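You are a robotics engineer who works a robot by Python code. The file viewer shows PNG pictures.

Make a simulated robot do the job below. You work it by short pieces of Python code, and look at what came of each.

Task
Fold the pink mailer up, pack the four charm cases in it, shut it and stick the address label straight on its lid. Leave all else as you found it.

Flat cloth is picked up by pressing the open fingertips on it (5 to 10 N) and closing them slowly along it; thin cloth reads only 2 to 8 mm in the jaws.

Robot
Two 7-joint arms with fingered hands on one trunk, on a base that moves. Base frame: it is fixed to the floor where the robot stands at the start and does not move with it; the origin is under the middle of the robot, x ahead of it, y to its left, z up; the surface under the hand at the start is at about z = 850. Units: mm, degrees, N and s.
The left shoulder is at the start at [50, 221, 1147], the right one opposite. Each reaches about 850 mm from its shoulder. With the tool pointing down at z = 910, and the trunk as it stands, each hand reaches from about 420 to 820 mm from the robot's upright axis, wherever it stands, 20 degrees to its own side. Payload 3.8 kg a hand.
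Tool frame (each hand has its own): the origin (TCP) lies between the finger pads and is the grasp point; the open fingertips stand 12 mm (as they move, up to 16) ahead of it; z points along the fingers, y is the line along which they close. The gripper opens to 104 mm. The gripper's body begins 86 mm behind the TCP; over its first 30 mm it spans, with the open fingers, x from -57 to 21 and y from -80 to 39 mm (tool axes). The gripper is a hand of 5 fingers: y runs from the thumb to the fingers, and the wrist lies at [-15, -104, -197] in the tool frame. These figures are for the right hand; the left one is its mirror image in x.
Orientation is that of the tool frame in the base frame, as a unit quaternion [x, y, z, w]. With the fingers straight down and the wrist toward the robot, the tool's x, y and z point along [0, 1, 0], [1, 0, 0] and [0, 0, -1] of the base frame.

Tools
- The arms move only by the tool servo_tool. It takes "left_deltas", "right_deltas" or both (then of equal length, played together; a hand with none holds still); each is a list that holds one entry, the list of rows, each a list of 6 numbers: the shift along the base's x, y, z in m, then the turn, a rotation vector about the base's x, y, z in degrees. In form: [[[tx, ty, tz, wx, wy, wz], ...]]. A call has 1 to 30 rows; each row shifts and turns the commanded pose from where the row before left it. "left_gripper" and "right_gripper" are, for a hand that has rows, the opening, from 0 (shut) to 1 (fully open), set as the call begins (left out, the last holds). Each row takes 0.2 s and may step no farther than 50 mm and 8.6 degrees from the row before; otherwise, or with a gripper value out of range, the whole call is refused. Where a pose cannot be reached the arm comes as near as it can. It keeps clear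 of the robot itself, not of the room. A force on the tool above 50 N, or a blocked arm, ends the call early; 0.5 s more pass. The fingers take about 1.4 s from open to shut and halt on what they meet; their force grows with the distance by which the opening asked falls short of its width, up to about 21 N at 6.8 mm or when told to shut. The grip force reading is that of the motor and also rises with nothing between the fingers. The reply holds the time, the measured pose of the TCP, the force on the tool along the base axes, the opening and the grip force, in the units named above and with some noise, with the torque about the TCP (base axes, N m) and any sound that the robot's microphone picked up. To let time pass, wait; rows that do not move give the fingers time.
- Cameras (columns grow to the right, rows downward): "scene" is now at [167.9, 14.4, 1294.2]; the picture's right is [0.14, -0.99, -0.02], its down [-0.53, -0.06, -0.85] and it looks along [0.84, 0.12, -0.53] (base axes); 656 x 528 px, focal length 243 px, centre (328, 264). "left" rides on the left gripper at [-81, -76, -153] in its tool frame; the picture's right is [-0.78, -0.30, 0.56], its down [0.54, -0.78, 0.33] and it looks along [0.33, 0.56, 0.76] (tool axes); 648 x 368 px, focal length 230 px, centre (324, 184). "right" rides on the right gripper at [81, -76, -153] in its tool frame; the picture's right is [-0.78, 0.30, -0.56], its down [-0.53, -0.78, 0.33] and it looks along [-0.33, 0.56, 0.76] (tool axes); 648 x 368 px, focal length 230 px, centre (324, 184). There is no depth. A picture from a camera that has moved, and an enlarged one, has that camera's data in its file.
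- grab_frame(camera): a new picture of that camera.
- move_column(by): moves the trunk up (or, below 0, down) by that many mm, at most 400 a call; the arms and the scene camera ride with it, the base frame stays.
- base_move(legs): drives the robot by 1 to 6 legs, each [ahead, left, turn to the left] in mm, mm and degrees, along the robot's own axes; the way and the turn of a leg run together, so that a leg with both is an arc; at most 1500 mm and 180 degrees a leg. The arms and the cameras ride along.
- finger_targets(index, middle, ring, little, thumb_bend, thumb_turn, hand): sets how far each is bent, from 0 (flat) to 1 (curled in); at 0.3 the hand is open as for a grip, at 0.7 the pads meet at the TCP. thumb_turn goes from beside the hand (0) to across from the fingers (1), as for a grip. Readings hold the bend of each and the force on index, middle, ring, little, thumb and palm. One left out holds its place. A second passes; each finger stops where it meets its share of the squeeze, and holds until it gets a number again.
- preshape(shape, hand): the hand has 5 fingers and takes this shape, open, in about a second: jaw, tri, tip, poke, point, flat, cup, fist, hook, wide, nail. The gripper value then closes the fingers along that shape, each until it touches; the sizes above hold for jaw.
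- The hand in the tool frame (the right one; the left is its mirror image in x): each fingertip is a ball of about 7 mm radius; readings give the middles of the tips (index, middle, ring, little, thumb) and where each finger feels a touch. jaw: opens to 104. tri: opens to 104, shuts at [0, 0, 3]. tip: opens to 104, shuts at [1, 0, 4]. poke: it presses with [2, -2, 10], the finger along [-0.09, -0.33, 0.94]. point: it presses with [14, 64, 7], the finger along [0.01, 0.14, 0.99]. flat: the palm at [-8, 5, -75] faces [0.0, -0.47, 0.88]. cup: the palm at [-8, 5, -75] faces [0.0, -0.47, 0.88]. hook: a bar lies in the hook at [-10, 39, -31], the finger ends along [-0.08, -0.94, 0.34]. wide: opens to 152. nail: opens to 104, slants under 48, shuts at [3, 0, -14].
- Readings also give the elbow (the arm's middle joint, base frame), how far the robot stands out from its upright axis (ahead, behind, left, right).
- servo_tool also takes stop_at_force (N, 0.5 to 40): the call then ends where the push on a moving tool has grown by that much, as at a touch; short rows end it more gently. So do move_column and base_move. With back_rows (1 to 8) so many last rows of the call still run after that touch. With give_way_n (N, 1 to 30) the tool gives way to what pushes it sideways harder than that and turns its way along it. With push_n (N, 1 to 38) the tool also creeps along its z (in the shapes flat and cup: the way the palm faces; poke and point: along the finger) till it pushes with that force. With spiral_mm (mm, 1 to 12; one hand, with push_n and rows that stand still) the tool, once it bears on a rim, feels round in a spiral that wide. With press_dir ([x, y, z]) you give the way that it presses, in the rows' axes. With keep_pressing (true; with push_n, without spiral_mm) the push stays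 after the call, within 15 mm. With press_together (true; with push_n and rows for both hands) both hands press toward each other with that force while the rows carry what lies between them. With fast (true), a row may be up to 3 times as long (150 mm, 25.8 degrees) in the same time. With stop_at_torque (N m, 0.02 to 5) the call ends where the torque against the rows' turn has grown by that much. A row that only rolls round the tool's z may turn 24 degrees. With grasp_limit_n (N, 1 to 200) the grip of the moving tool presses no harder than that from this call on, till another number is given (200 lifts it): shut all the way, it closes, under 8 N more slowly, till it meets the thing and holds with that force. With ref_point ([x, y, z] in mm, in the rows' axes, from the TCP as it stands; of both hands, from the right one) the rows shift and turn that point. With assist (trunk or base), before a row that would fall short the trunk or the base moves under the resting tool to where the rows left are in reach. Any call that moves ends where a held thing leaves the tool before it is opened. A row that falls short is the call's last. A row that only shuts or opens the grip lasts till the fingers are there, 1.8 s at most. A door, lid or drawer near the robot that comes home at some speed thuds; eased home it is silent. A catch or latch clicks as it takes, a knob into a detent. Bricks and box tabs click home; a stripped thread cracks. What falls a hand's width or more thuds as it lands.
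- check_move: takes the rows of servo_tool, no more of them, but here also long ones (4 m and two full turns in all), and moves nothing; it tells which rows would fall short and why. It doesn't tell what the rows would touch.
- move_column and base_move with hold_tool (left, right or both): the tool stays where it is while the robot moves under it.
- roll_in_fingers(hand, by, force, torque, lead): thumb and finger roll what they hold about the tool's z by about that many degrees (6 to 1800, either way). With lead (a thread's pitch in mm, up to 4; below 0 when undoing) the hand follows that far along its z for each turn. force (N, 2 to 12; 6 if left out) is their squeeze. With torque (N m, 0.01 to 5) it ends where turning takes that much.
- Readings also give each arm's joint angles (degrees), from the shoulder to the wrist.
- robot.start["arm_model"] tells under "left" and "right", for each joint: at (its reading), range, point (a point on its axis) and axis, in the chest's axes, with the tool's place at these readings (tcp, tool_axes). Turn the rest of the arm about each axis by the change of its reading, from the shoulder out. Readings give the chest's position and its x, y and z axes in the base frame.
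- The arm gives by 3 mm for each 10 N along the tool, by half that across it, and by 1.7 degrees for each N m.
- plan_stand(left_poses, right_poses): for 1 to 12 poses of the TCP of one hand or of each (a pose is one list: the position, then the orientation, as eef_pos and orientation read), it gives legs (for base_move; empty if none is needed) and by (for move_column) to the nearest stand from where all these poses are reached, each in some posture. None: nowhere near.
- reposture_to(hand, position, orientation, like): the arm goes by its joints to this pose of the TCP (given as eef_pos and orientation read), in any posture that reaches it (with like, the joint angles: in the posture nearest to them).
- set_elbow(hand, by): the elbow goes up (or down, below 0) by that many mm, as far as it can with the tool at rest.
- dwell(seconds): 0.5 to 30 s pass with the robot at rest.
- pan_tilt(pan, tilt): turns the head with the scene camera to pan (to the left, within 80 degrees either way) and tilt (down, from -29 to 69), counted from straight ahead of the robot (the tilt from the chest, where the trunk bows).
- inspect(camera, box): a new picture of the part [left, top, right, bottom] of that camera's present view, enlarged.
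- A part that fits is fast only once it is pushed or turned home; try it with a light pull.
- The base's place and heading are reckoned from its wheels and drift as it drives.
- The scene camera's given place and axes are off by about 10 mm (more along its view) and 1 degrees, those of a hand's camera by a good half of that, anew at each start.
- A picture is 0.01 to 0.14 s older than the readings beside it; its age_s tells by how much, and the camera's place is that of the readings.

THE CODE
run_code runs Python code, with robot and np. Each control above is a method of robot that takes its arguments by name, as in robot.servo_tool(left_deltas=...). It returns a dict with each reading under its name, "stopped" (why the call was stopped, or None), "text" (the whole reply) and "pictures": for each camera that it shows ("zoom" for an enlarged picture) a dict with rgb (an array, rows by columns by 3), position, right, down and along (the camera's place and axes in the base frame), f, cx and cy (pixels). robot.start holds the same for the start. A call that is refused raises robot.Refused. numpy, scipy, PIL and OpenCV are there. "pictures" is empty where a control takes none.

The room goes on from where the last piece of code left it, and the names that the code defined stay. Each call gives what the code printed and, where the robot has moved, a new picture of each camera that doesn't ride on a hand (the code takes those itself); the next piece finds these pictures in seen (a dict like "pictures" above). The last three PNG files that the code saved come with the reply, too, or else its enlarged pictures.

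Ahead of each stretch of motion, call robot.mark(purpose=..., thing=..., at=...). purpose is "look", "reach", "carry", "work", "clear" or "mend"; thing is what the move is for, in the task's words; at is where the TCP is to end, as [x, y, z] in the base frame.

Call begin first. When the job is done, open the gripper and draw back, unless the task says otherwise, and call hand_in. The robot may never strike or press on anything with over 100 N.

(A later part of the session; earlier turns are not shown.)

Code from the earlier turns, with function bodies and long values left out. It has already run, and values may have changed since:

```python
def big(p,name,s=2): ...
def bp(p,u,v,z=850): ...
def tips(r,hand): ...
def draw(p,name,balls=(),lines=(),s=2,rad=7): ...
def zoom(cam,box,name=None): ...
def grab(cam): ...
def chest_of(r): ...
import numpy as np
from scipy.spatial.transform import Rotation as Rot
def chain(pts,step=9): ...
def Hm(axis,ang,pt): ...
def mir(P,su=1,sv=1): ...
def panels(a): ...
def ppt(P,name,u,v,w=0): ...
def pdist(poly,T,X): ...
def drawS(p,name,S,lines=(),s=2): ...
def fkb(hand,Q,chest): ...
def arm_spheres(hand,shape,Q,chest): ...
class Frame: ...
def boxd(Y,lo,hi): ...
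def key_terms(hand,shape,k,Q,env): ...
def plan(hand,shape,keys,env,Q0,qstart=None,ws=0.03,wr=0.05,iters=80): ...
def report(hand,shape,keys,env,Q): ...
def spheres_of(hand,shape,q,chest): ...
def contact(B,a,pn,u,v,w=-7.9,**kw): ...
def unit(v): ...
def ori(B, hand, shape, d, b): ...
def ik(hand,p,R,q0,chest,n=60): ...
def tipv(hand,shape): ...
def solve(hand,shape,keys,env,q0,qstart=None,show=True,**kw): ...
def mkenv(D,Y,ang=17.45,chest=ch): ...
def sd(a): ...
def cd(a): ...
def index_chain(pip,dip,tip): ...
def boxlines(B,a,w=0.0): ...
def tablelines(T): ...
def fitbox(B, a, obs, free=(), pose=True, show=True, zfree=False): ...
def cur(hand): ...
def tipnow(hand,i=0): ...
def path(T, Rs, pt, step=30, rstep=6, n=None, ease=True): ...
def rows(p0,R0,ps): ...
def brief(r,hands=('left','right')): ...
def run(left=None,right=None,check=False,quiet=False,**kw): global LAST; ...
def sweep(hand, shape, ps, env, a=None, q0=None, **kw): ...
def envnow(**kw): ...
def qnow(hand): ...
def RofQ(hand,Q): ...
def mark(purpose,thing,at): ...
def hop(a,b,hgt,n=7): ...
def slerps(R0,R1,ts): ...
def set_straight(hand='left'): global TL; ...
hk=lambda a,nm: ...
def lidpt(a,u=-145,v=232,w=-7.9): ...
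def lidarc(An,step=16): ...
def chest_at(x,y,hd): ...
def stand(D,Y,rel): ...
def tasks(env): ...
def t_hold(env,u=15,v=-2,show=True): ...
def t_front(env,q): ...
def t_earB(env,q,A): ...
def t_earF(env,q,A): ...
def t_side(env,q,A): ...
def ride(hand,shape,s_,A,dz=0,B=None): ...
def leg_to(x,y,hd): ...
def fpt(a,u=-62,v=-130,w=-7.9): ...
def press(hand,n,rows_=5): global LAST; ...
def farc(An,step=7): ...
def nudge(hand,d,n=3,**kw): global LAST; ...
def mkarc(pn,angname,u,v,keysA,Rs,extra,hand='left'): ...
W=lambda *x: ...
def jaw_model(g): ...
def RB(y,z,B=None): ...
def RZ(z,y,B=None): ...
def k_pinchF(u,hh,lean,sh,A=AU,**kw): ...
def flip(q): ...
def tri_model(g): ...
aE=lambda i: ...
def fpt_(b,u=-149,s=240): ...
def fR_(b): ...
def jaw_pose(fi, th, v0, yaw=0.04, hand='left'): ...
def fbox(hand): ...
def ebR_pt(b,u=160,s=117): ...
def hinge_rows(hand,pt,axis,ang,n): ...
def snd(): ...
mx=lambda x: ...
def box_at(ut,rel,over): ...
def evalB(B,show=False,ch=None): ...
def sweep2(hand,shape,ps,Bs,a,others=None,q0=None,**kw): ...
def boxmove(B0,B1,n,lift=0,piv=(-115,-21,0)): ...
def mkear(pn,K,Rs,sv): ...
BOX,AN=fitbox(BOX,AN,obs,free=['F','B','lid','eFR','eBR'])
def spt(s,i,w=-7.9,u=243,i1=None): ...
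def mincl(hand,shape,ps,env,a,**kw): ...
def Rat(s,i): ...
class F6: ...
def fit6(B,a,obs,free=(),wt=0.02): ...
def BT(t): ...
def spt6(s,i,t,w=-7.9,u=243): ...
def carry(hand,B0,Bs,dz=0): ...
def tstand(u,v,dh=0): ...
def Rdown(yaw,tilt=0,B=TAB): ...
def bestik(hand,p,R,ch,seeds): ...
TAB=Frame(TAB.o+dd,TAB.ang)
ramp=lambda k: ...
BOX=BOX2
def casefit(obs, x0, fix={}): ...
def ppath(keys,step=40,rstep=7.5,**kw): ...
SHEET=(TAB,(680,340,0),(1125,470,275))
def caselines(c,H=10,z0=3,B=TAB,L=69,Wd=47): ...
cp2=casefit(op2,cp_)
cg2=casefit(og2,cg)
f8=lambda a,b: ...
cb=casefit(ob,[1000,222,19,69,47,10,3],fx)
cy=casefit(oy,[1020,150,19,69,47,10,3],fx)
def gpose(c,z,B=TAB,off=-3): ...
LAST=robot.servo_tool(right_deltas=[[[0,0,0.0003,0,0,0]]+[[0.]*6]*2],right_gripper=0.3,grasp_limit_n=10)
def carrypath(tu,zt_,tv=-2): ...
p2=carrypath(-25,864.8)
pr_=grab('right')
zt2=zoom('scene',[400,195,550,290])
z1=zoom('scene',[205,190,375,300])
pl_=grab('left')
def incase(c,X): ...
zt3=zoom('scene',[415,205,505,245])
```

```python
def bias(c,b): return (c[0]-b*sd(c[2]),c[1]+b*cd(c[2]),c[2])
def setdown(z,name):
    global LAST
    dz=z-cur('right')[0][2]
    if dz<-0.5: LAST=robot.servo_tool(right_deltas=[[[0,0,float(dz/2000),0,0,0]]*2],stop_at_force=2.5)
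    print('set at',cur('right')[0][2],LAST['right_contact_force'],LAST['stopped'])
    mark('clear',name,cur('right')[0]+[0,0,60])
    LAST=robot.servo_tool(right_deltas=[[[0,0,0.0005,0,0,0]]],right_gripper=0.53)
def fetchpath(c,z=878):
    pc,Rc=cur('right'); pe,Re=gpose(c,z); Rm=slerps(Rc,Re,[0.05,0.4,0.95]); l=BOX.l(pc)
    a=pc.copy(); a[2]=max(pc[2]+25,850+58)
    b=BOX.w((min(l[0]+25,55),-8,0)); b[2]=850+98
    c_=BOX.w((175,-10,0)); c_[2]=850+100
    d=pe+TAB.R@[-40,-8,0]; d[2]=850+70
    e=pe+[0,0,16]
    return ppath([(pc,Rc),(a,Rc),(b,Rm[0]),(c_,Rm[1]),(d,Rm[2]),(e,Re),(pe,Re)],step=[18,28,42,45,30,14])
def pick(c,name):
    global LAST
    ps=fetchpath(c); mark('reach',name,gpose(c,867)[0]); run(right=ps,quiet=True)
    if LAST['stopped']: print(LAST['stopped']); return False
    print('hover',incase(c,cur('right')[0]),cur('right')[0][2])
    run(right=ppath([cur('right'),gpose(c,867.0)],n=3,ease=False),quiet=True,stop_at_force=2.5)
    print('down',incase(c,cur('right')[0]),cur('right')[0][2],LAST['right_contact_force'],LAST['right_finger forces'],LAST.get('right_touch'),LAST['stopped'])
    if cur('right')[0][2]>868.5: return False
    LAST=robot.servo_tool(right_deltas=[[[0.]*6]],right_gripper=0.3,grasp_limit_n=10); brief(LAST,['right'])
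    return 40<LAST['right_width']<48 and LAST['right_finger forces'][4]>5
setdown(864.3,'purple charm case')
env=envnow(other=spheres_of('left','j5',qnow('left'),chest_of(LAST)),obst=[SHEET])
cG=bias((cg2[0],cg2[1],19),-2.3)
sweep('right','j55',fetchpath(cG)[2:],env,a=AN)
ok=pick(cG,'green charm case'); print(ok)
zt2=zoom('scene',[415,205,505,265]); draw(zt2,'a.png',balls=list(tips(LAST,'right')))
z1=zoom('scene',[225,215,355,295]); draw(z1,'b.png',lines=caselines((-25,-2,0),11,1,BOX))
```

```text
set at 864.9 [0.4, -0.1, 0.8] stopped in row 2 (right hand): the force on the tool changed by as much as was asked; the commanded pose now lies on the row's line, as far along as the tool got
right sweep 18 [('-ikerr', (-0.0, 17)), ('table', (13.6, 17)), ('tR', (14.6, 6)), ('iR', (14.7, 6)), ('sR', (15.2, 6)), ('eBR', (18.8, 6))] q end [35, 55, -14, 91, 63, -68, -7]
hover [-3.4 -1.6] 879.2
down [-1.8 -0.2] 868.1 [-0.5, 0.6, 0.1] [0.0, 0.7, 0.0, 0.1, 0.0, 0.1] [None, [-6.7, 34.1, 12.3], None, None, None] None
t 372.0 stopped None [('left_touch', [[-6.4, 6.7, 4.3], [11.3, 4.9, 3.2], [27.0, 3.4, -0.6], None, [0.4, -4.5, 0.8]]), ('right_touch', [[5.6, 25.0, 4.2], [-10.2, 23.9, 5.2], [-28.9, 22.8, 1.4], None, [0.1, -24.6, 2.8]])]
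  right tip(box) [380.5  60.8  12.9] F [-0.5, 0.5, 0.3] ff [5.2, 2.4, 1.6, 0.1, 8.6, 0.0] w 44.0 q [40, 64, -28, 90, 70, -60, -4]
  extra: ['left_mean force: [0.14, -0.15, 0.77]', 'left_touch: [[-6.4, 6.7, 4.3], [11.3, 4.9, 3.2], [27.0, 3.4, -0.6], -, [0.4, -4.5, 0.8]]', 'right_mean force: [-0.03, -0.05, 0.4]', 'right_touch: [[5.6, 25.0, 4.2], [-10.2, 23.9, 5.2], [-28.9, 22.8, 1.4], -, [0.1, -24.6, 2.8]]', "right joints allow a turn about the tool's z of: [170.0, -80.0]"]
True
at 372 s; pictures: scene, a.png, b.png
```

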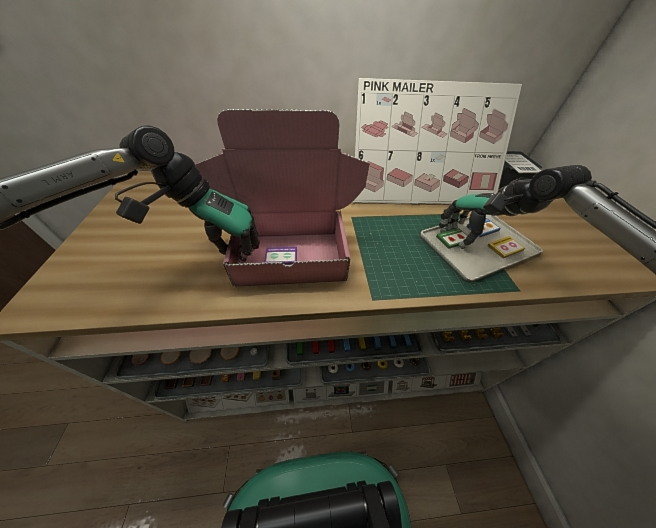

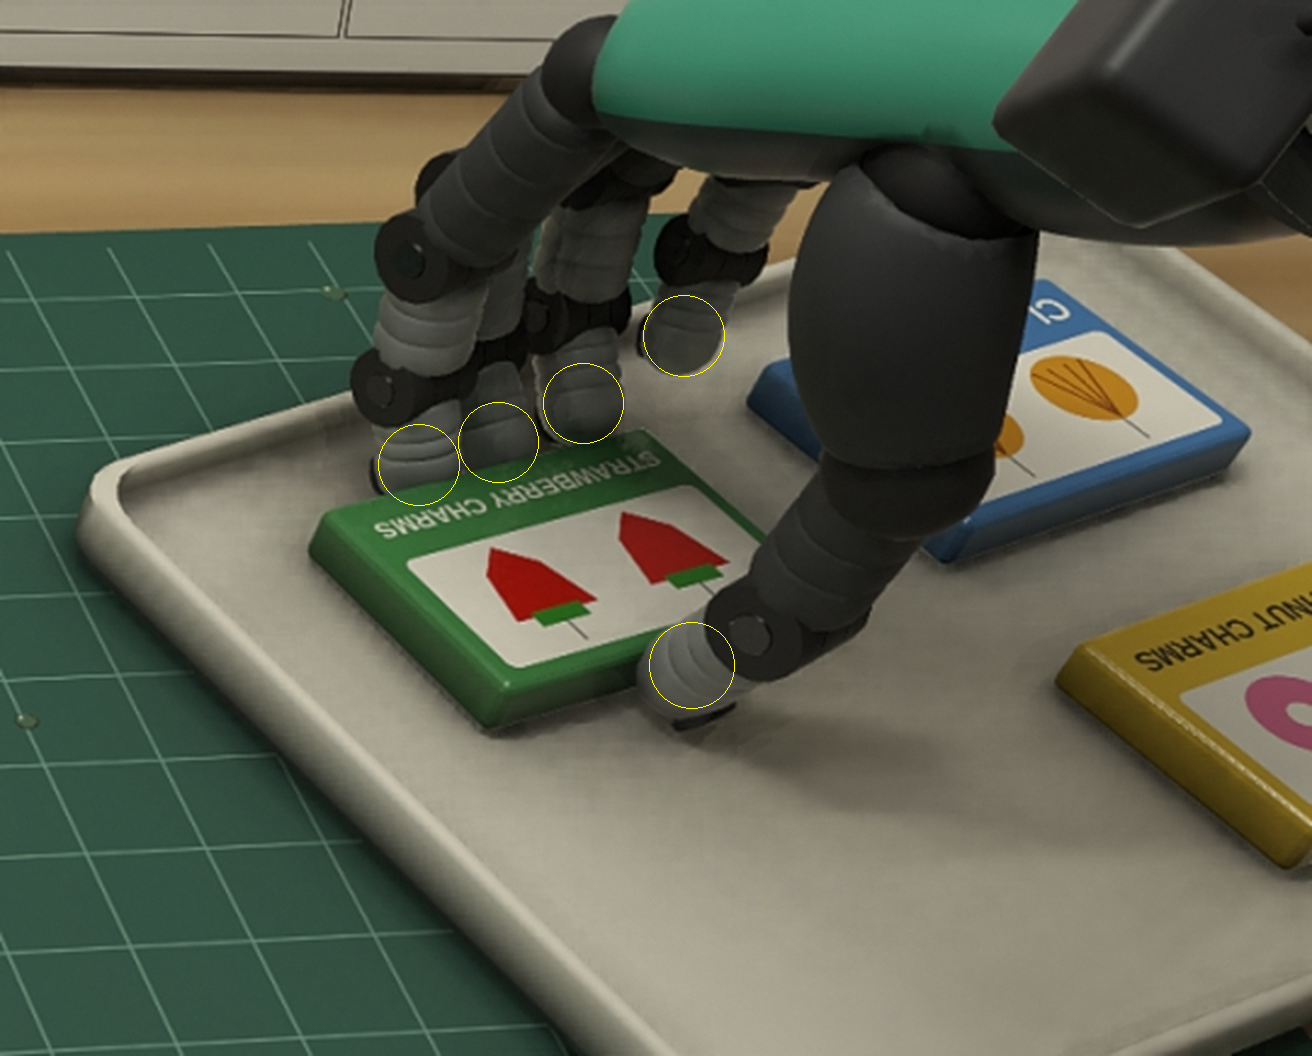

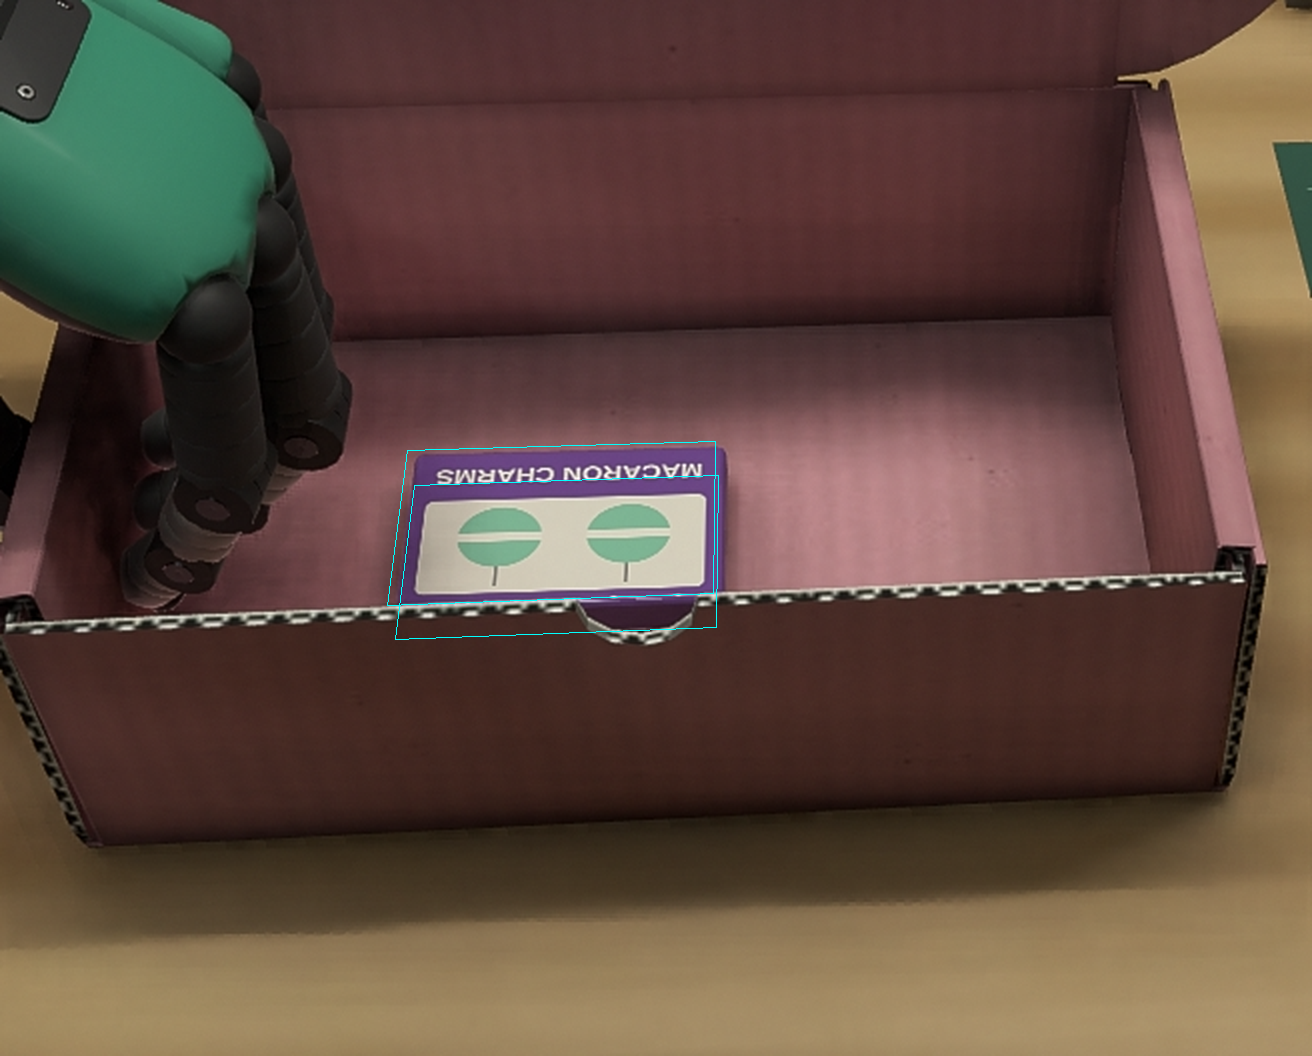

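```python
p2=carrypath(50,866.5)
sweep('right','j45',p2[3:],env,a=AN); sweep('right','j55',p2[-1:],env,a=AN)
assert mincl('right','j55',p2[-3:-1],env,AN)>3
mark('carry','green charm case',p2[-1][0])
run(right=p2,quiet=True); print(LAST['stopped'],LAST['right_width'],BOX.l(cur('right')[0]),LAST['right_contact_force'])
assert not LAST['stopped'] and LAST['right_finger forces'][4]>5
setdown(864.8,'green charm case')
cY=bias((cy[0],cy[1],18.7),2.3)
ok=pick(cY,'yellow charm case'); print(ok)
zt2=zoom('scene',[450,205,550,275]); draw(zt2,'a.png',balls=list(tips(LAST,'right')))
z1=zoom('scene',[225,215,355,295]); draw(z1,'b.png',lines=caselines((-25,-2,0),11,1,BOX)+caselines((50,-2,0),11,1,BOX))
```

```text
right sweep 16 [('-ikerr', (-0.0, 15)), ('base', (0.2, 15)), ('table', (2.0, 15)), ('tR', (7.8, 15)), ('iR', (7.8, 15)), ('eBR', (11.7, 15))] q end [61, 26, -61, 101, 25, -89, 62]
right sweep 1 [('-ikerr', (-0.0, 0)), ('base', (0.3, 0)), ('table', (2.1, 0)), ('tR', (7.9, 0)), ('iR', (7.9, 0)), ('eBR', (11.7, 0))] q end [54, 21, -53, 101, 19, -91, 56]
None 43.7 [46.   0.2 13. ] [-0.2, 0.8, 3.1]
set at 863.9 [-0.2, 0.8, 3.1] None
hover [-4.5 -0.5] 876.4
down [-1.5  0.1] 868.5 [-0.6, -0.5, 1.3] [0.0, 0.0, 0.0, 0.0, 0.1, 0.1] None None
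t 385.0 stopped None [('left_touch', [[-6.0, 7.2, 3.4], [10.5, 4.5, 2.7], [27.1, 2.8, 0.6], None, [-1.0, -3.9, 1.0]]), ('right_touch', [[6.0, 24.3, 4.3], [-10.8, 23.8, 4.3], [-26.9, 22.5, 2.9], None, [0.9, -24.1, 3.2]])]
  right tip(box) [495.9  27.   13.4] F [-0.3, -0.4, 0.7] ff [5.1, 2.5, 1.6, 0.0, 9.0, 0.0] w 42.8 q [31, 76, -23, 82, 91, -54, -23]
  extra: ['left_mean force: [0.0, -0.2, 1.0]', 'left_touch: [[-6.0, 7.2, 3.4], [10.5, 4.5, 2.7], [27.1, 2.8, 0.6], -, [-1.0, -3.9, 1.0]]', 'right_mean force: [-0.27, 0.01, 0.25]', 'right_touch: [[6.0, 24.3, 4.3], [-10.8, 23.8, 4.3], [-26.9, 22.5, 2.9], -, [0.9, -24.1, 3.2]]', "right joints allow a turn about the tool's z of: [170.0, -60.0]"]
True
at 385 s; pictures: scene, a.png, b.png
```

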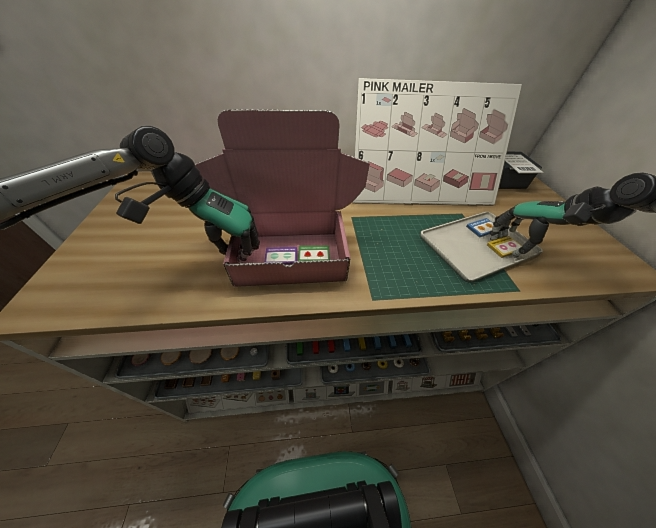

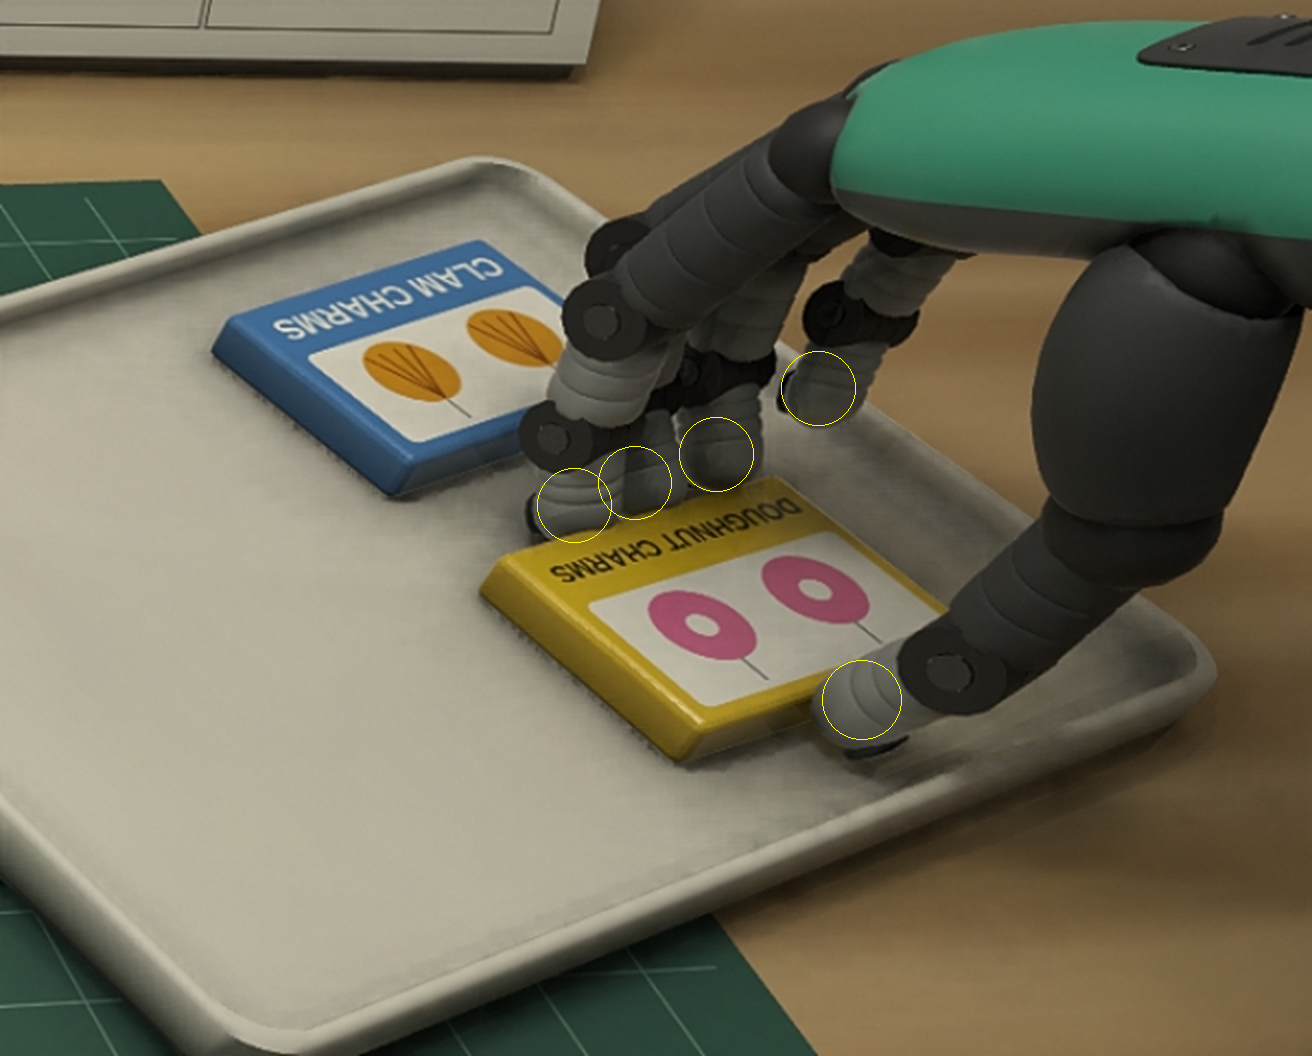

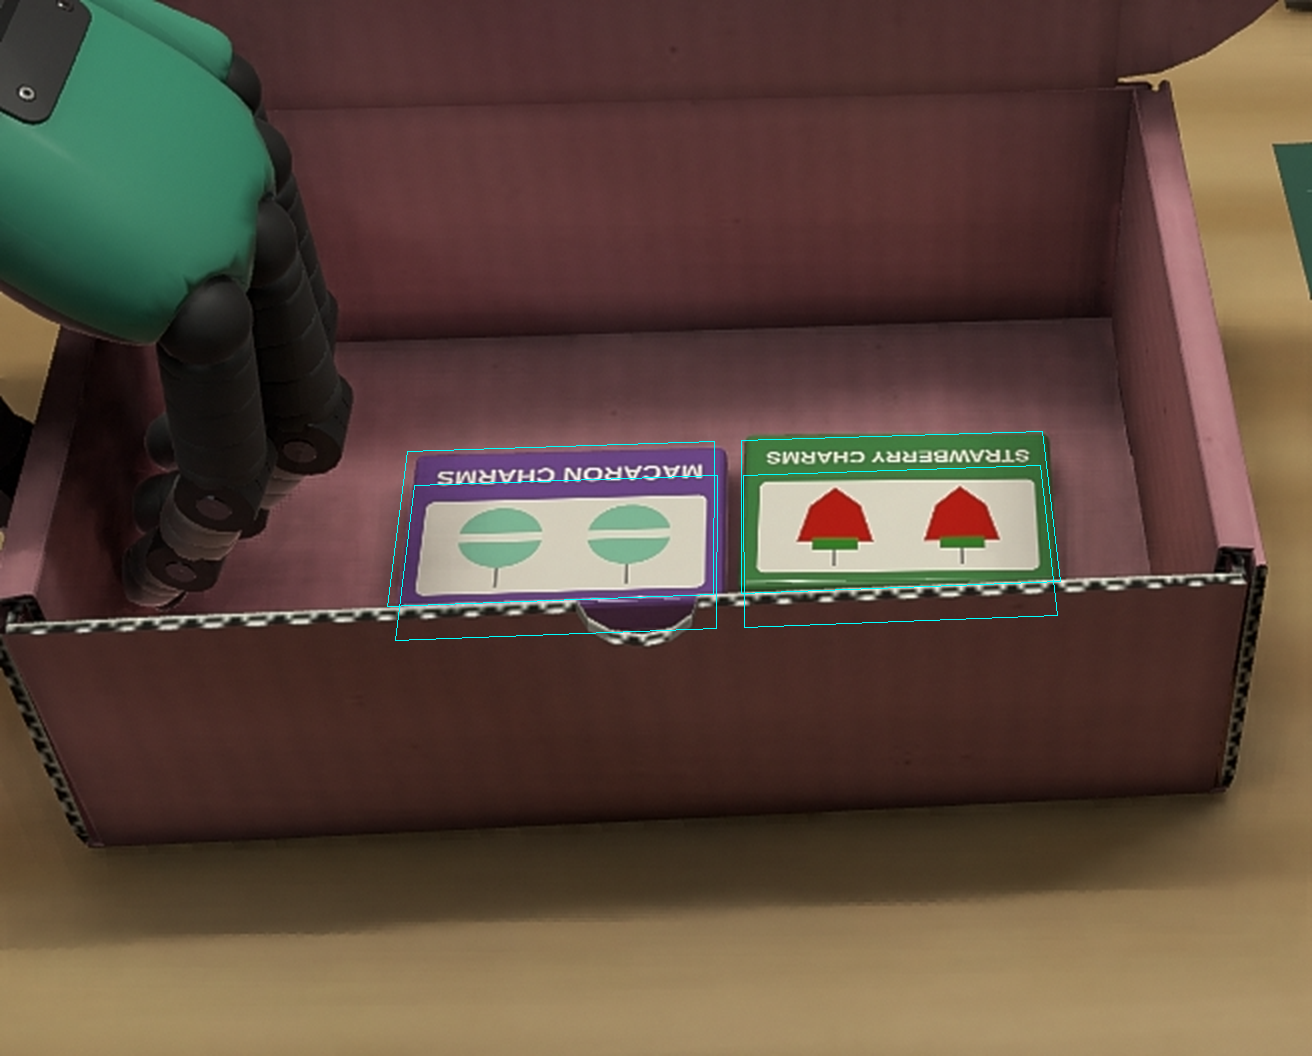

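```python
p2=carrypath(-25,880,tv=-3)
mark('carry','yellow charm case',p2[-1][0]-[0,0,3])
run(right=p2,quiet=True); print(LAST['stopped'],LAST['right_width'],BOX.l(cur('right')[0]),LAST['right_contact_force'])
assert not LAST['stopped'] and LAST['right_finger forces'][4]>5
setdown(874.5,'yellow charm case')
cB=bias((cb[0],cb[1],18.3),-2.3)
print(mincl('right','j55',fetchpath(cB)[-5:-2],env,AN))
ok=pick(cB,'blue charm case'); print(ok)
zt2=zoom('scene',[440,195,540,265]); draw(zt2,'a.png',balls=list(tips(LAST,'right')))
z1=zoom('scene',[225,215,355,295]); draw(z1,'b.png',lines=caselines((-25,-2,0),11,12,BOX)+caselines((50,-2,0),11,1,BOX))
```

```text
None 41.9 [-28.8  -2.6  28.9] [0.1, -0.8, 0.2]
set at 879.8 [-0.4, -0.2, 1.4] stopped in row 2 (right hand): the force on the tool changed by as much as was asked; the commanded pose now lies on the row's line, as far along as the tool got
31.13647916128093
hover [-2.8  1.4] 879.0
down [-2.5 -0.7] 866.6 [0.1, -1.1, 1.1] [0.0, 1.0, 0.1, 0.0, 0.0, 0.0] [None, [-9.6, 32.7, 12.6], None, None, None] None
t 399.4 stopped None [('left_touch', [[-6.3, 7.3, 3.8], [10.9, 4.7, 2.8], [27.0, 3.2, 0.1], None, [-0.3, -4.1, 0.5]]), ('right_touch', [[6.0, 24.6, 3.5], [-11.6, 24.0, 2.8], [-27.8, 24.0, 0.5], None, [1.1, -24.0, 2.6]])]
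  right tip(box) [477.3  93.9  10.7] F [0.1, -0.7, 0.4] ff [4.7, 2.6, 1.7, 0.0, 8.6, 0.1] w 43.9 q [49, 58, -25, 66, 75, -64, -26]
  extra: ['left_mean force: [0.43, -0.07, 0.91]', 'left_touch: [[-6.3, 7.3, 3.8], [10.9, 4.7, 2.8], [27.0, 3.2, 0.1], -, [-0.3, -4.1, 0.5]]', 'right_mean force: [0.42, 0.21, 1.02]', 'right_touch: [[6.0, 24.6, 3.5], [-11.6, 24.0, 2.8], [-27.8, 24.0, 0.5], -, [1.1, -24.0, 2.6]]', "right joints allow a turn about the tool's z of: [130.0, -40.0]"]
True
at 399 s; pictures: scene, a.png, b.png
```

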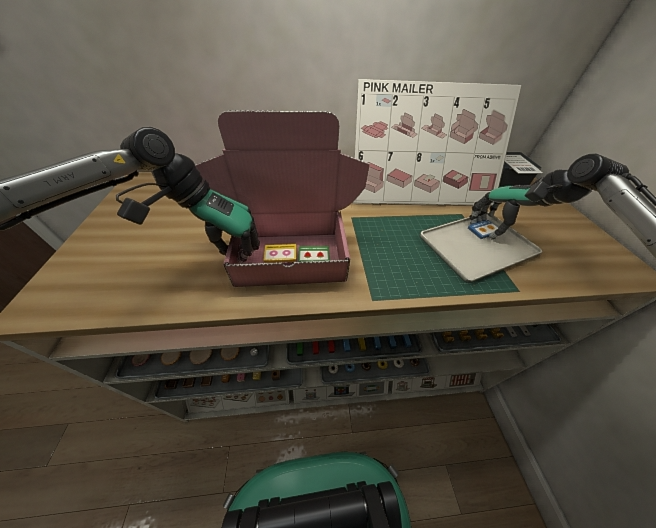

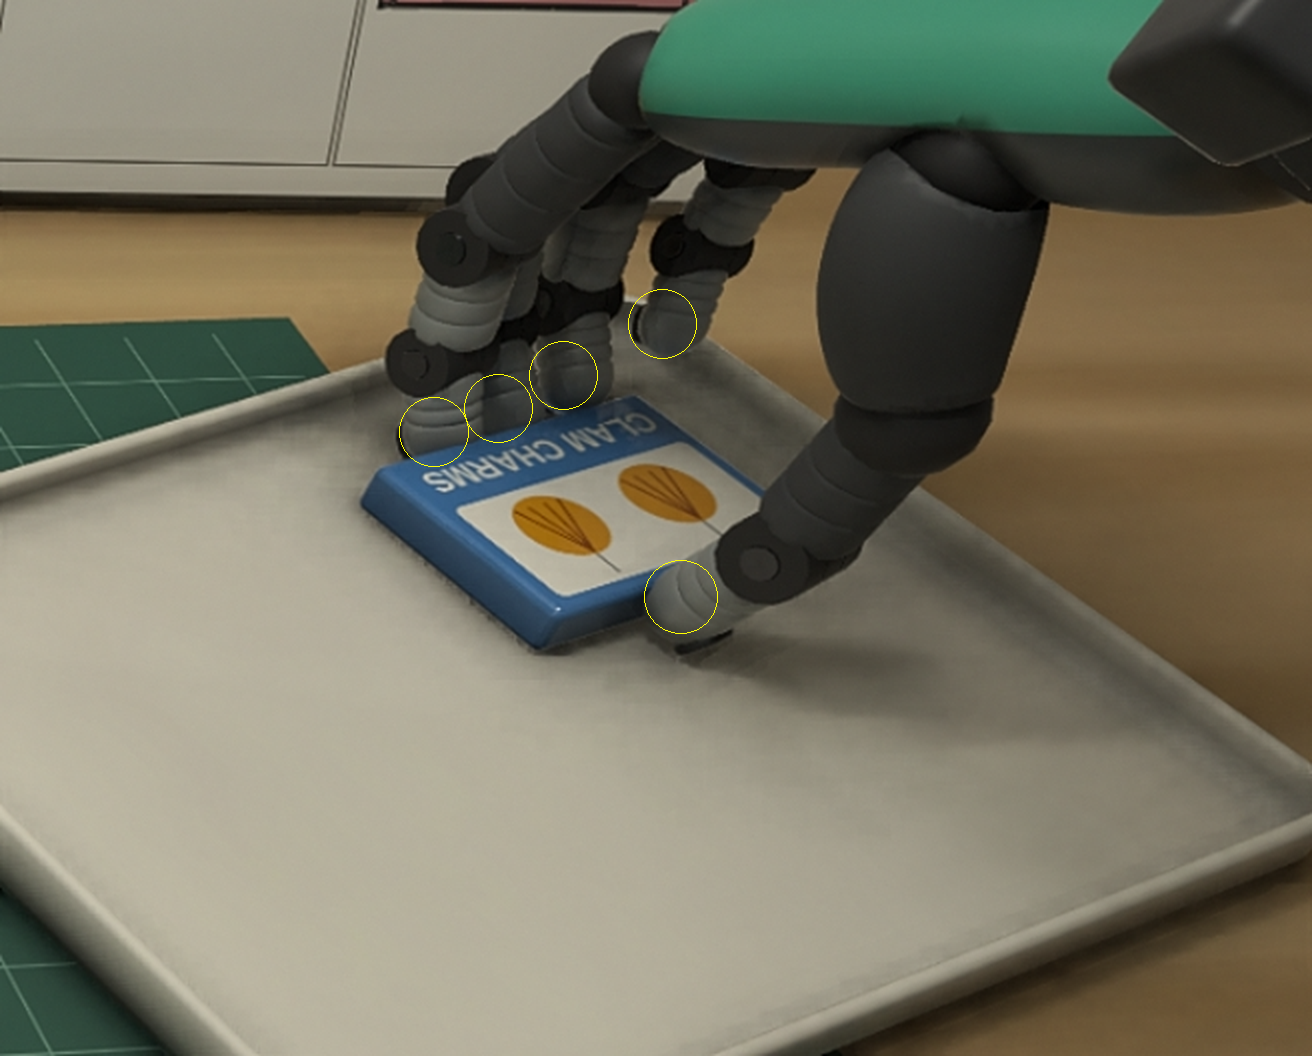

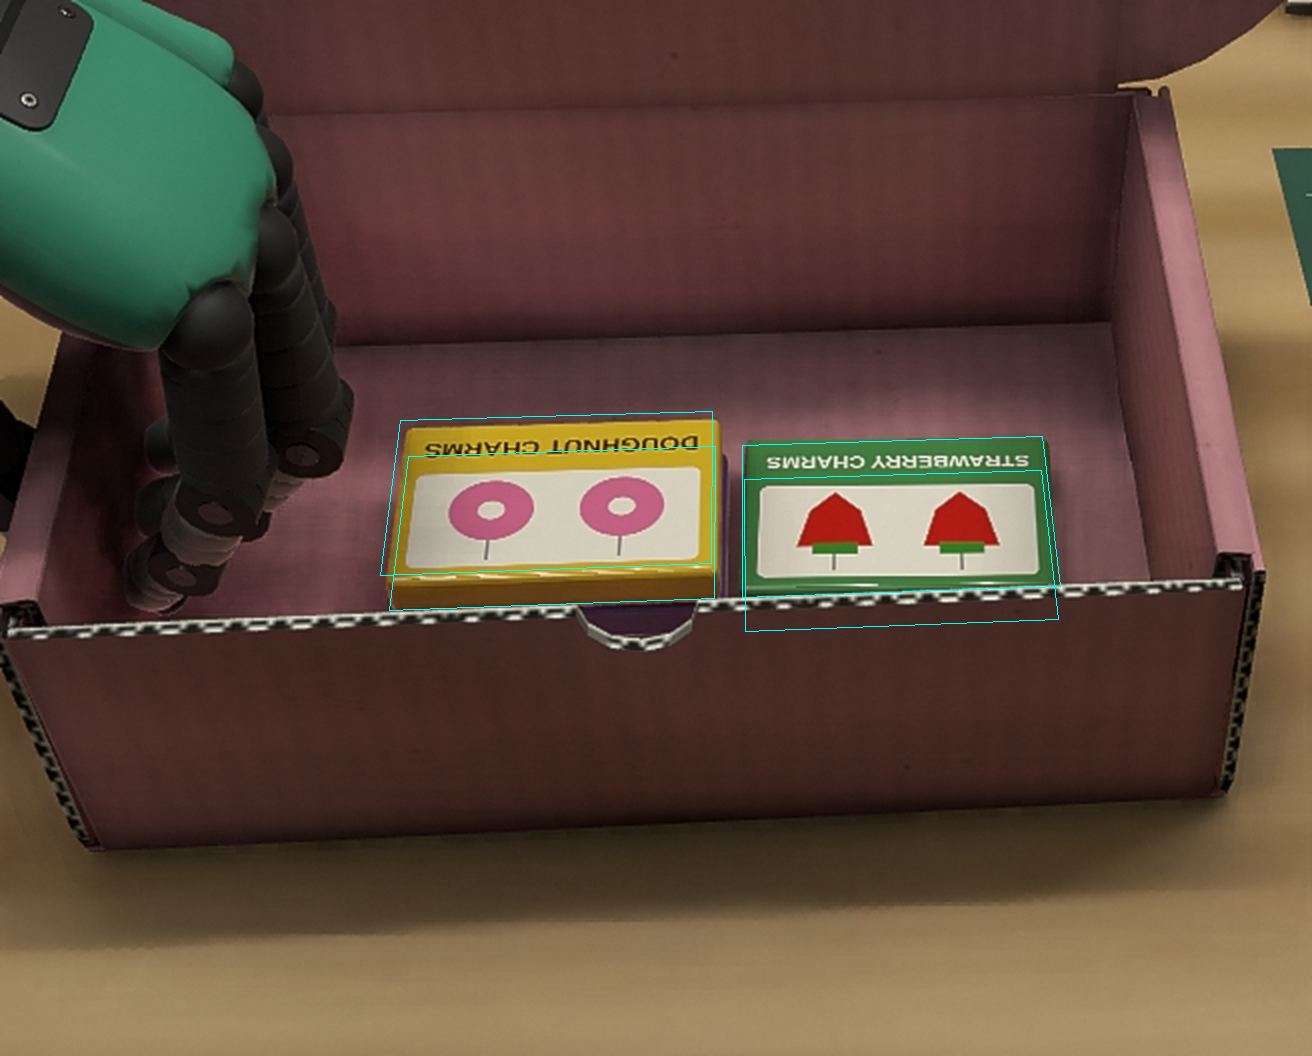

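```python
LAB={}
LAB['r1']=grab('right'); big(LAB['r1'],'c.png')
p2=carrypath(50.5,879,tv=-2)
mark('carry','blue charm case',p2[-1][0]-[0,0,2])
run(right=p2,quiet=True); print(LAST['stopped'],LAST['right_width'],BOX.l(cur('right')[0]),LAST['right_contact_force'])
assert not LAST['stopped'] and LAST['right_finger forces'][4]>5
if LAST['right_contact_force'][2]<1.2:
    LAST=robot.servo_tool(right_deltas=[[[0,0,-0.002,0,0,0]]*2],stop_at_force=2.5)
print(cur('right')[0],LAST['right_contact_force'],LAST['stopped'])
LAB['s1']=zoom('scene',[485,130,565,200]); big(LAB['s1'],'a.png')
```

```text
None 42.6 [45.9 -3.5 28.2] [0.2, 0.3, -0.7]
[519.5 176.4 875.9] [-0.3, 0.4, 0.6] None
at 405 s; pictures: scene, c.png, a.png
```

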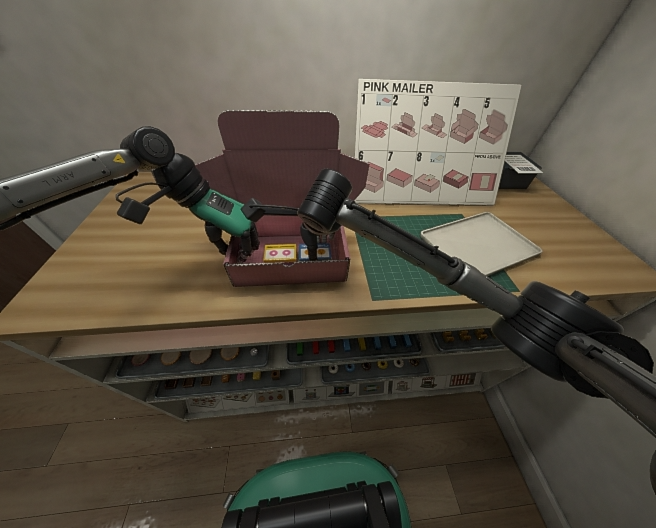

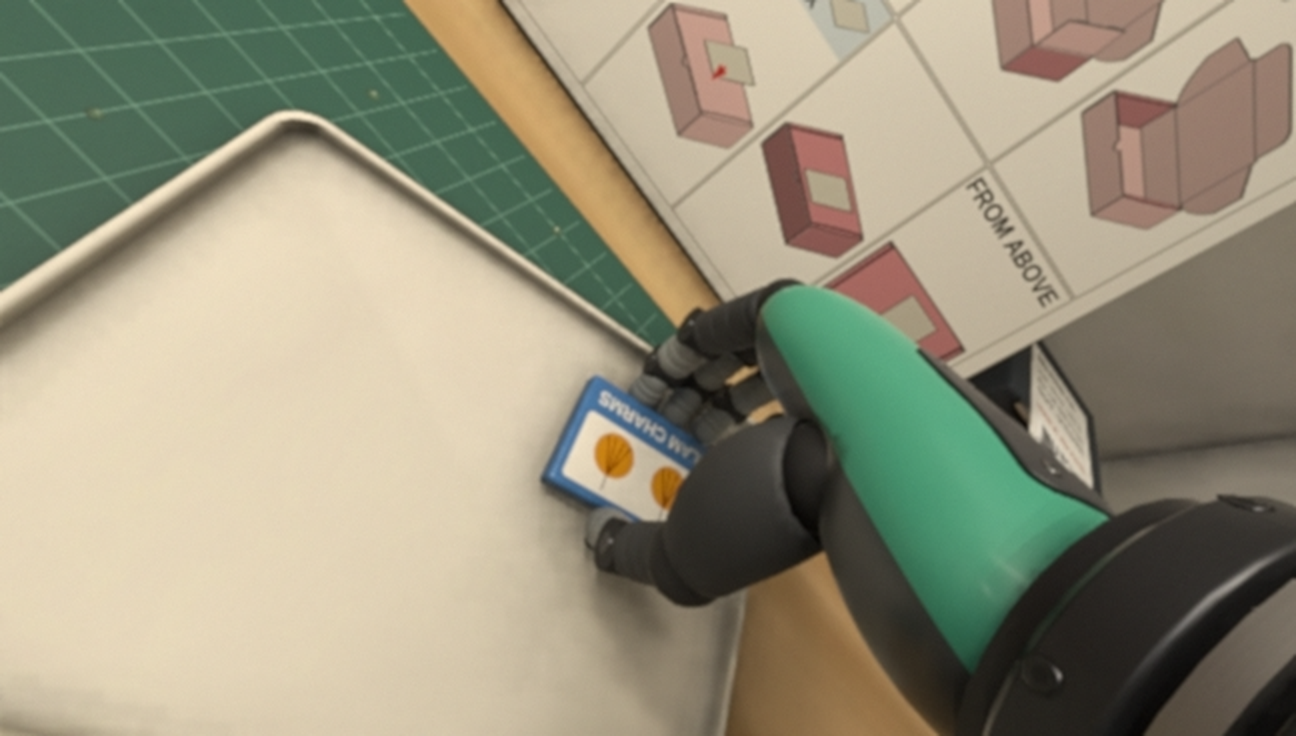

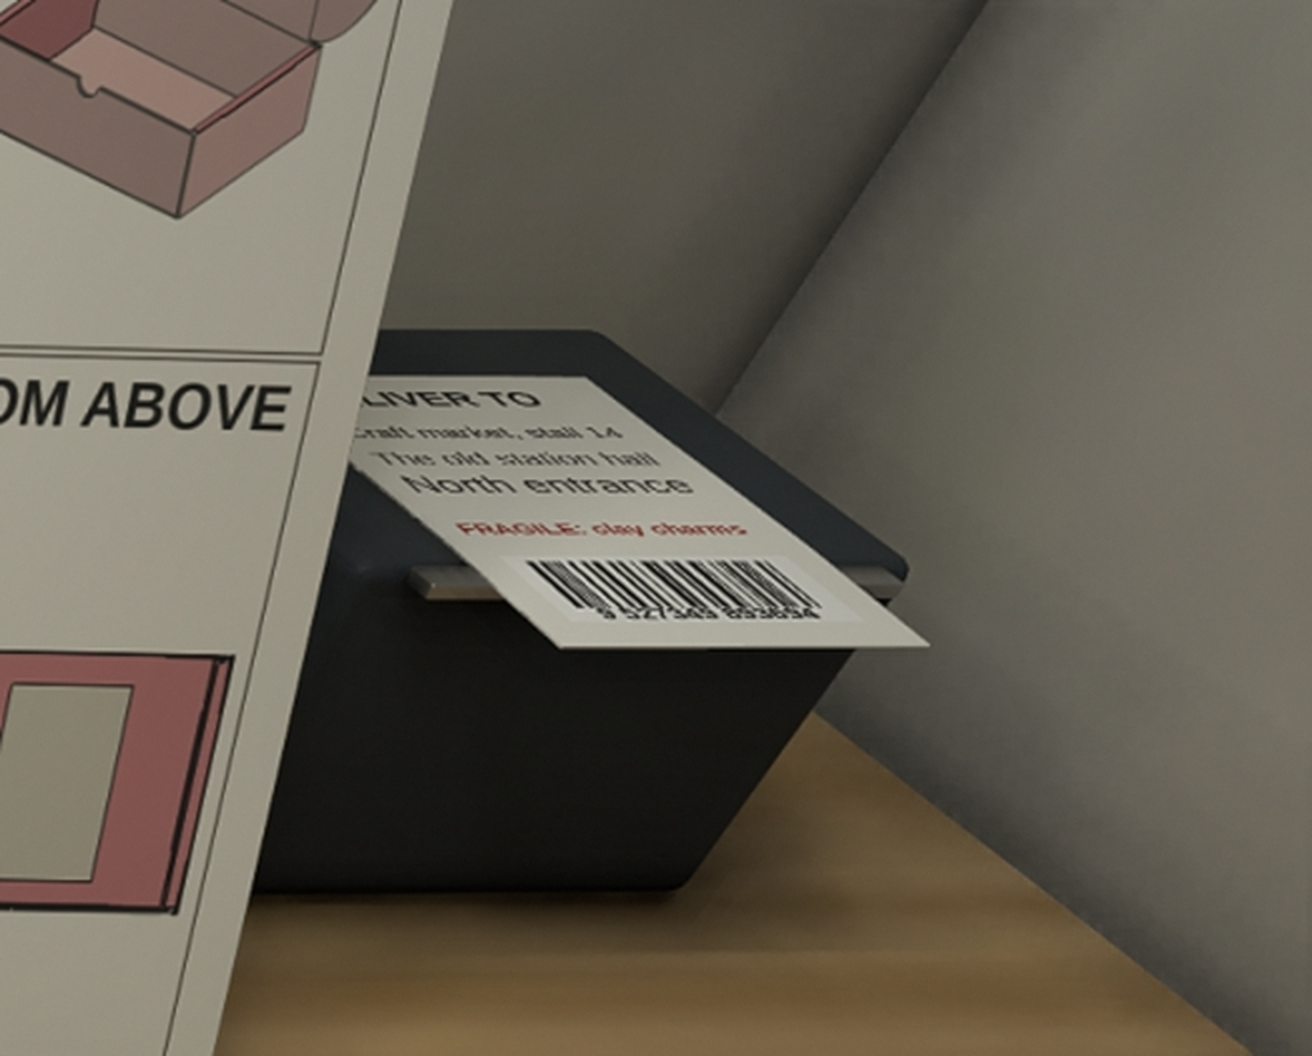

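```python
def axes(a,pn,B=None):
    B=B or BOX; P=panels(a); o=ppt(P,pn,0,0,0); return B.R@np.stack([ppt(P,pn,1,0,0)-o,ppt(P,pn,0,1,0)-o,ppt(P,pn,0,0,1)-o],1)
def Rx(a): return Rot.from_euler('x',a,degrees=True).as_matrix()
def tuckpose(th,roll,a=None,u=15,r=47,B=None):
    B=B or BOX; A={**(a or AN),'tuck':th}; E=axes(A,'tuck',B); y=-E[:,2]; z=-E[:,1]
    R=np.stack([np.cross(y,z),y,z],1)@Rx(-roll)   # roll>0: hand leads the fold
    return B.w(ppt(panels(A),'tuck',u,287.5+r,0))-R@[0,0,3.5],R,A
def flappose(hand,al,roll,beta,a=None,d=38,s=102,B=None):
    B=B or BOX; sg=1 if hand=='right' else -1; pn='fR' if sg>0 else 'fL'; A={**(a or AN),'fR':al,'fL':al}; E=axes(A,pn,B)
    y=-E[:,2]; z=-sg*E[:,0]*cd(beta)-E[:,1]*sd(beta)
    R=np.stack([np.cross(y,z),y,z],1)@Rx(-roll)
    return B.w(ppt(panels(A),pn,sg*(104.5+d),142+s,0))-R@[0,0,3.5],R,A
for th,ro in [(0,35),(95,-30)]:
    p,R,A=tuckpose(th,ro); print(np.round(BOX.l(p)),np.round(BOX.R.T@R,2).T.tolist(),np.round(BOX.l(p+R@[-15,-104,-197])))
def kt(hand,shape,p,R,A,q0,ch,other=None,B=None,ign=()):
    q,e=ik(hand,p,R,q0,ch); env=dict(chest=ch,box=B or BOX,table=TAB,obst=[SHEET])
    if other is not None: env['other']=other
    clr=key_terms(hand,shape,dict(P=panels(A),ignore=ign),q[None],env)[2]
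    return q,'%s e%.0f '%(np.round(q).astype(int).tolist(),e)+' '.join('%s:%.0f'%x for x in sorted(clr.items(),key=lambda x:x[1])[:4])
for S in [tuple(LAST['robot x, y, heading']),tstand(520,-460,0)]:
    ch=chest_at(*S); print('STAND',np.round(TAB.l([S[0],S[1],0])[:2]))
    ql,_=ik('left',*cur('left'),qnow('left'),ch); q=qnow('right')
    for th,ro in [(0,35),(30,20),(60,-5),(95,-30)]:
        p,R,A=tuckpose(th,ro); q,t=kt('right','j0',p,R,A,q,ch,spheres_of('left','j5',ql,ch),ign=('tuck',)); print(' tuck',th,t)
    for beta in (20,35):
        qr=q.copy(); ql=np.array([30,40,-20,90,-60,60,20.])
        for al,ro,phi in [(0,30,7),(30,15,7),(60,-8,7),(92,-32,7),(92,-32,25),(92,-32,40)]:
            a={**AN,'tuck':50,'lid':phi}
            pl,Rl,A=flappose('left',al,ro,beta,a); ql,tl=kt('left','j0',pl,Rl,A,ql,ch,ign=('fL',))
            p,R,A=flappose('right',al,ro,beta,a); qr,t=kt('right','j0',p,R,A,qr,ch,spheres_of('left','j0',ql,ch),ign=('fR',))
            print(' b',beta,al,phi,t,'wrist',np.round(BOX.l(p+R@[-15,-104,-197])),'| L',tl.split(' e')[0])
```

```text
[ 15.  55. 262.] [[-1.0, -0.0, 0.0], [0.0, 0.76, 0.65], [0.0, 0.65, -0.76]] [  30. -152.  345.]
[ 15.  12. 205.] [[-1.0, -0.0, 0.0], [-0.0, 0.33, 0.94], [-0.0, 0.94, -0.33]] [  30. -208.  173.]
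STAND [ 558. -400.]
 tuck 0 [76, 21, -60, 108, 1, -88, 62] e0 lid:35 fR:79 other:86 fL:120
 tuck 30 [65, 23, -62, 116, -23, -84, 66] e0 lid:37 fR:77 other:92 fL:119
 tuck 60 [58, 23, -63, 119, -35, -81, 68] e0 lid:39 fR:74 other:86 fL:117
 tuck 95 [50, 24, -65, 115, -54, -74, 77] e0 lid:36 fR:68 other:85 F:99
 b 20 0 7 [28, 47, -27, 115, 5, -26, 115] e0 lid:27 tuck:49 sR:80 tR:80 wrist [ 262. -126.  179.] | L [39, 53, -37, 107, 15, -16, 114]
 b 20 30 7 [26, 40, -29, 124, -13, -52, 127] e0 lid:29 tuck:48 sR:75 tR:75 wrist [ 201. -169.  190.] | L [27, 41, -26, 119, -2, -42, 120]
 b 20 60 7 [33, 38, -38, 126, -15, -69, 137] e0 lid:27 tuck:46 tR:61 sR:61 wrist [ 161. -187.  204.] | L [30, 39, -32, 124, -7, -58, 132]
 b 20 92 7 [40, 33, -47, 124, -20, -82, 151] e0 lid:25 tuck:44 tR:50 sR:50 wrist [ 114. -194.  208.] | L [36, 36, -41, 124, -13, -72, 146]
 b 20 92 25 [19, 28, -43, 122, -55, -63, 162] e0 lid:25 tR:27 sR:27 iR:28 wrist [ 114. -224.  117.] | L [15, 29, -35, 122, -49, -51, 160]
 b 20 92 40 [11, 24, -41, 112, -87, -56, 172] e52 tR:7 sR:7 iR:12 F:15 wrist [ 114. -227.   38.] | L [8, 26, -34, 112, -88, -43, 172]
 b 35 0 7 [32, 47, -28, 117, 11, -37, 98] e0 lid:27 tuck:48 sR:87 tR:87 wrist [ 251. -129.  208.] | L [44, 55, -40, 110, 20, -25, 99]
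 b 35 30 7 [36, 40, -33, 125, -3, -66, 112] e0 lid:28 tuck:48 sR:81 tR:81 wrist [ 187. -164.  231.] | L [36, 43, -30, 121, 6, -57, 107]
 b 35 60 7 [44, 36, -40, 125, 1, -85, 126] e0 lid:26 tuck:46 tR:70 sR:70 wrist [ 150. -172.  257.] | L [42, 39, -35, 123, 8, -75, 120]
 b 35 92 7 [50, 32, -46, 123, 1, -95, 146] e0 lid:24 tuck:45 tR:56 sR:56 wrist [ 114. -176.  264.] | L [47, 35, -41, 122, 7, -86, 140]
 b 35 92 25 [31, 34, -47, 128, -29, -79, 154] e0 lid:24 tR:30 sR:30 iR:31 wrist [ 114. -224.  176.] | L [29, 39, -42, 128, -22, -69, 152]
 b 35 92 40 [14, 28, -42, 122, -60, -62, 166] e0 tR:5 sR:5 iR:8 eFR:9 wrist [ 114. -242.   95.] | L [9, 28, -33, 123, -55, -47, 163]
STAND [ 520. -460.]
 tuck 0 [78, 20, -59, 96, 4, -75, 60] e0 lid:35 fR:79 other:86 fL:120
 tuck 30 [67, 23, -60, 106, -19, -71, 67] e0 lid:37 fR:77 other:92 fL:119
 tuck 60 [61, 24, -60, 109, -30, -69, 71] e0 lid:39 fR:74 other:86 fL:117
 tuck 95 [53, 24, -62, 105, -51, -63, 83] e0 lid:36 fR:68 other:85 F:99
 b 20 0 7 [45, 45, -38, 97, 18, -17, 107] e0 lid:27 tuck:49 sR:80 tR:80 wrist [ 262. -126.  179.] | L [47, 46, -41, 97, 13, -17, 114]
 b 20 30 7 [37, 37, -32, 108, -5, -42, 123] e0 lid:29 tuck:48 sR:75 tR:75 wrist [ 201. -169.  190.] | L [38, 37, -33, 109, -6, -42, 124]
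 b 20 60 7 [41, 36, -38, 112, -8, -58, 135] e0 lid:27 tuck:46 tR:61 sR:61 wrist [ 161. -187.  204.] | L [41, 36, -39, 113, -9, -58, 135]
 b 20 92 7 [46, 32, -46, 112, -13, -71, 149] e0 lid:25 tuck:44 tR:50 sR:50 wrist [ 114. -194.  208.] | L [46, 32, -46, 112, -13, -71, 150]
 b 20 92 25 [25, 25, -38, 111, -49, -52, 162] e0 lid:25 tR:27 sR:27 iR:28 wrist [ 114. -224.  117.] | L [25, 25, -38, 111, -49, -53, 162]
 b 20 92 40 [17, 19, -34, 102, -87, -44, 172] e68 sR:9 tR:9 F:13 iR:14 wrist [ 114. -227.   38.] | L [17, 19, -34, 102, -87, -44, 172]
 b 35 0 7 [47, 44, -38, 99, 22, -27, 89] e0 lid:27 tuck:48 sR:87 tR:87 wrist [ 251. -129.  208.] | L [52, 48, -44, 100, 18, -26, 99]
 b 35 30 7 [45, 38, -36, 109, 4, -56, 108] e0 lid:28 tuck:48 sR:81 tR:81 wrist [ 187. -164.  231.] | L [46, 38, -37, 109, 4, -56, 110]
 b 35 60 7 [51, 35, -41, 111, 7, -74, 122] e0 lid:26 tuck:46 tR:70 sR:70 wrist [ 150. -172.  257.] | L [51, 35, -42, 111, 7, -74, 123]
 b 35 92 7 [55, 31, -46, 110, 7, -83, 142] e0 lid:24 tuck:45 tR:56 sR:56 wrist [ 114. -176.  264.] | L [55, 31, -46, 110, 7, -83, 143]
 b 35 92 25 [38, 33, -45, 117, -22, -69, 153] e0 lid:24 tR:30 sR:30 iR:31 wrist [ 114. -224.  176.] | L [38, 33, -45, 116, -22, -69, 153]
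 b 35 92 40 [20, 24, -36, 112, -54, -50, 164] e0 tR:5 sR:5 iR:8 eFR:9 wrist [ 114. -242.   95.] | L [20, 24, -37, 112, -54, -50, 164]
at 405 s; pictures: none, as the robot has not moved
```

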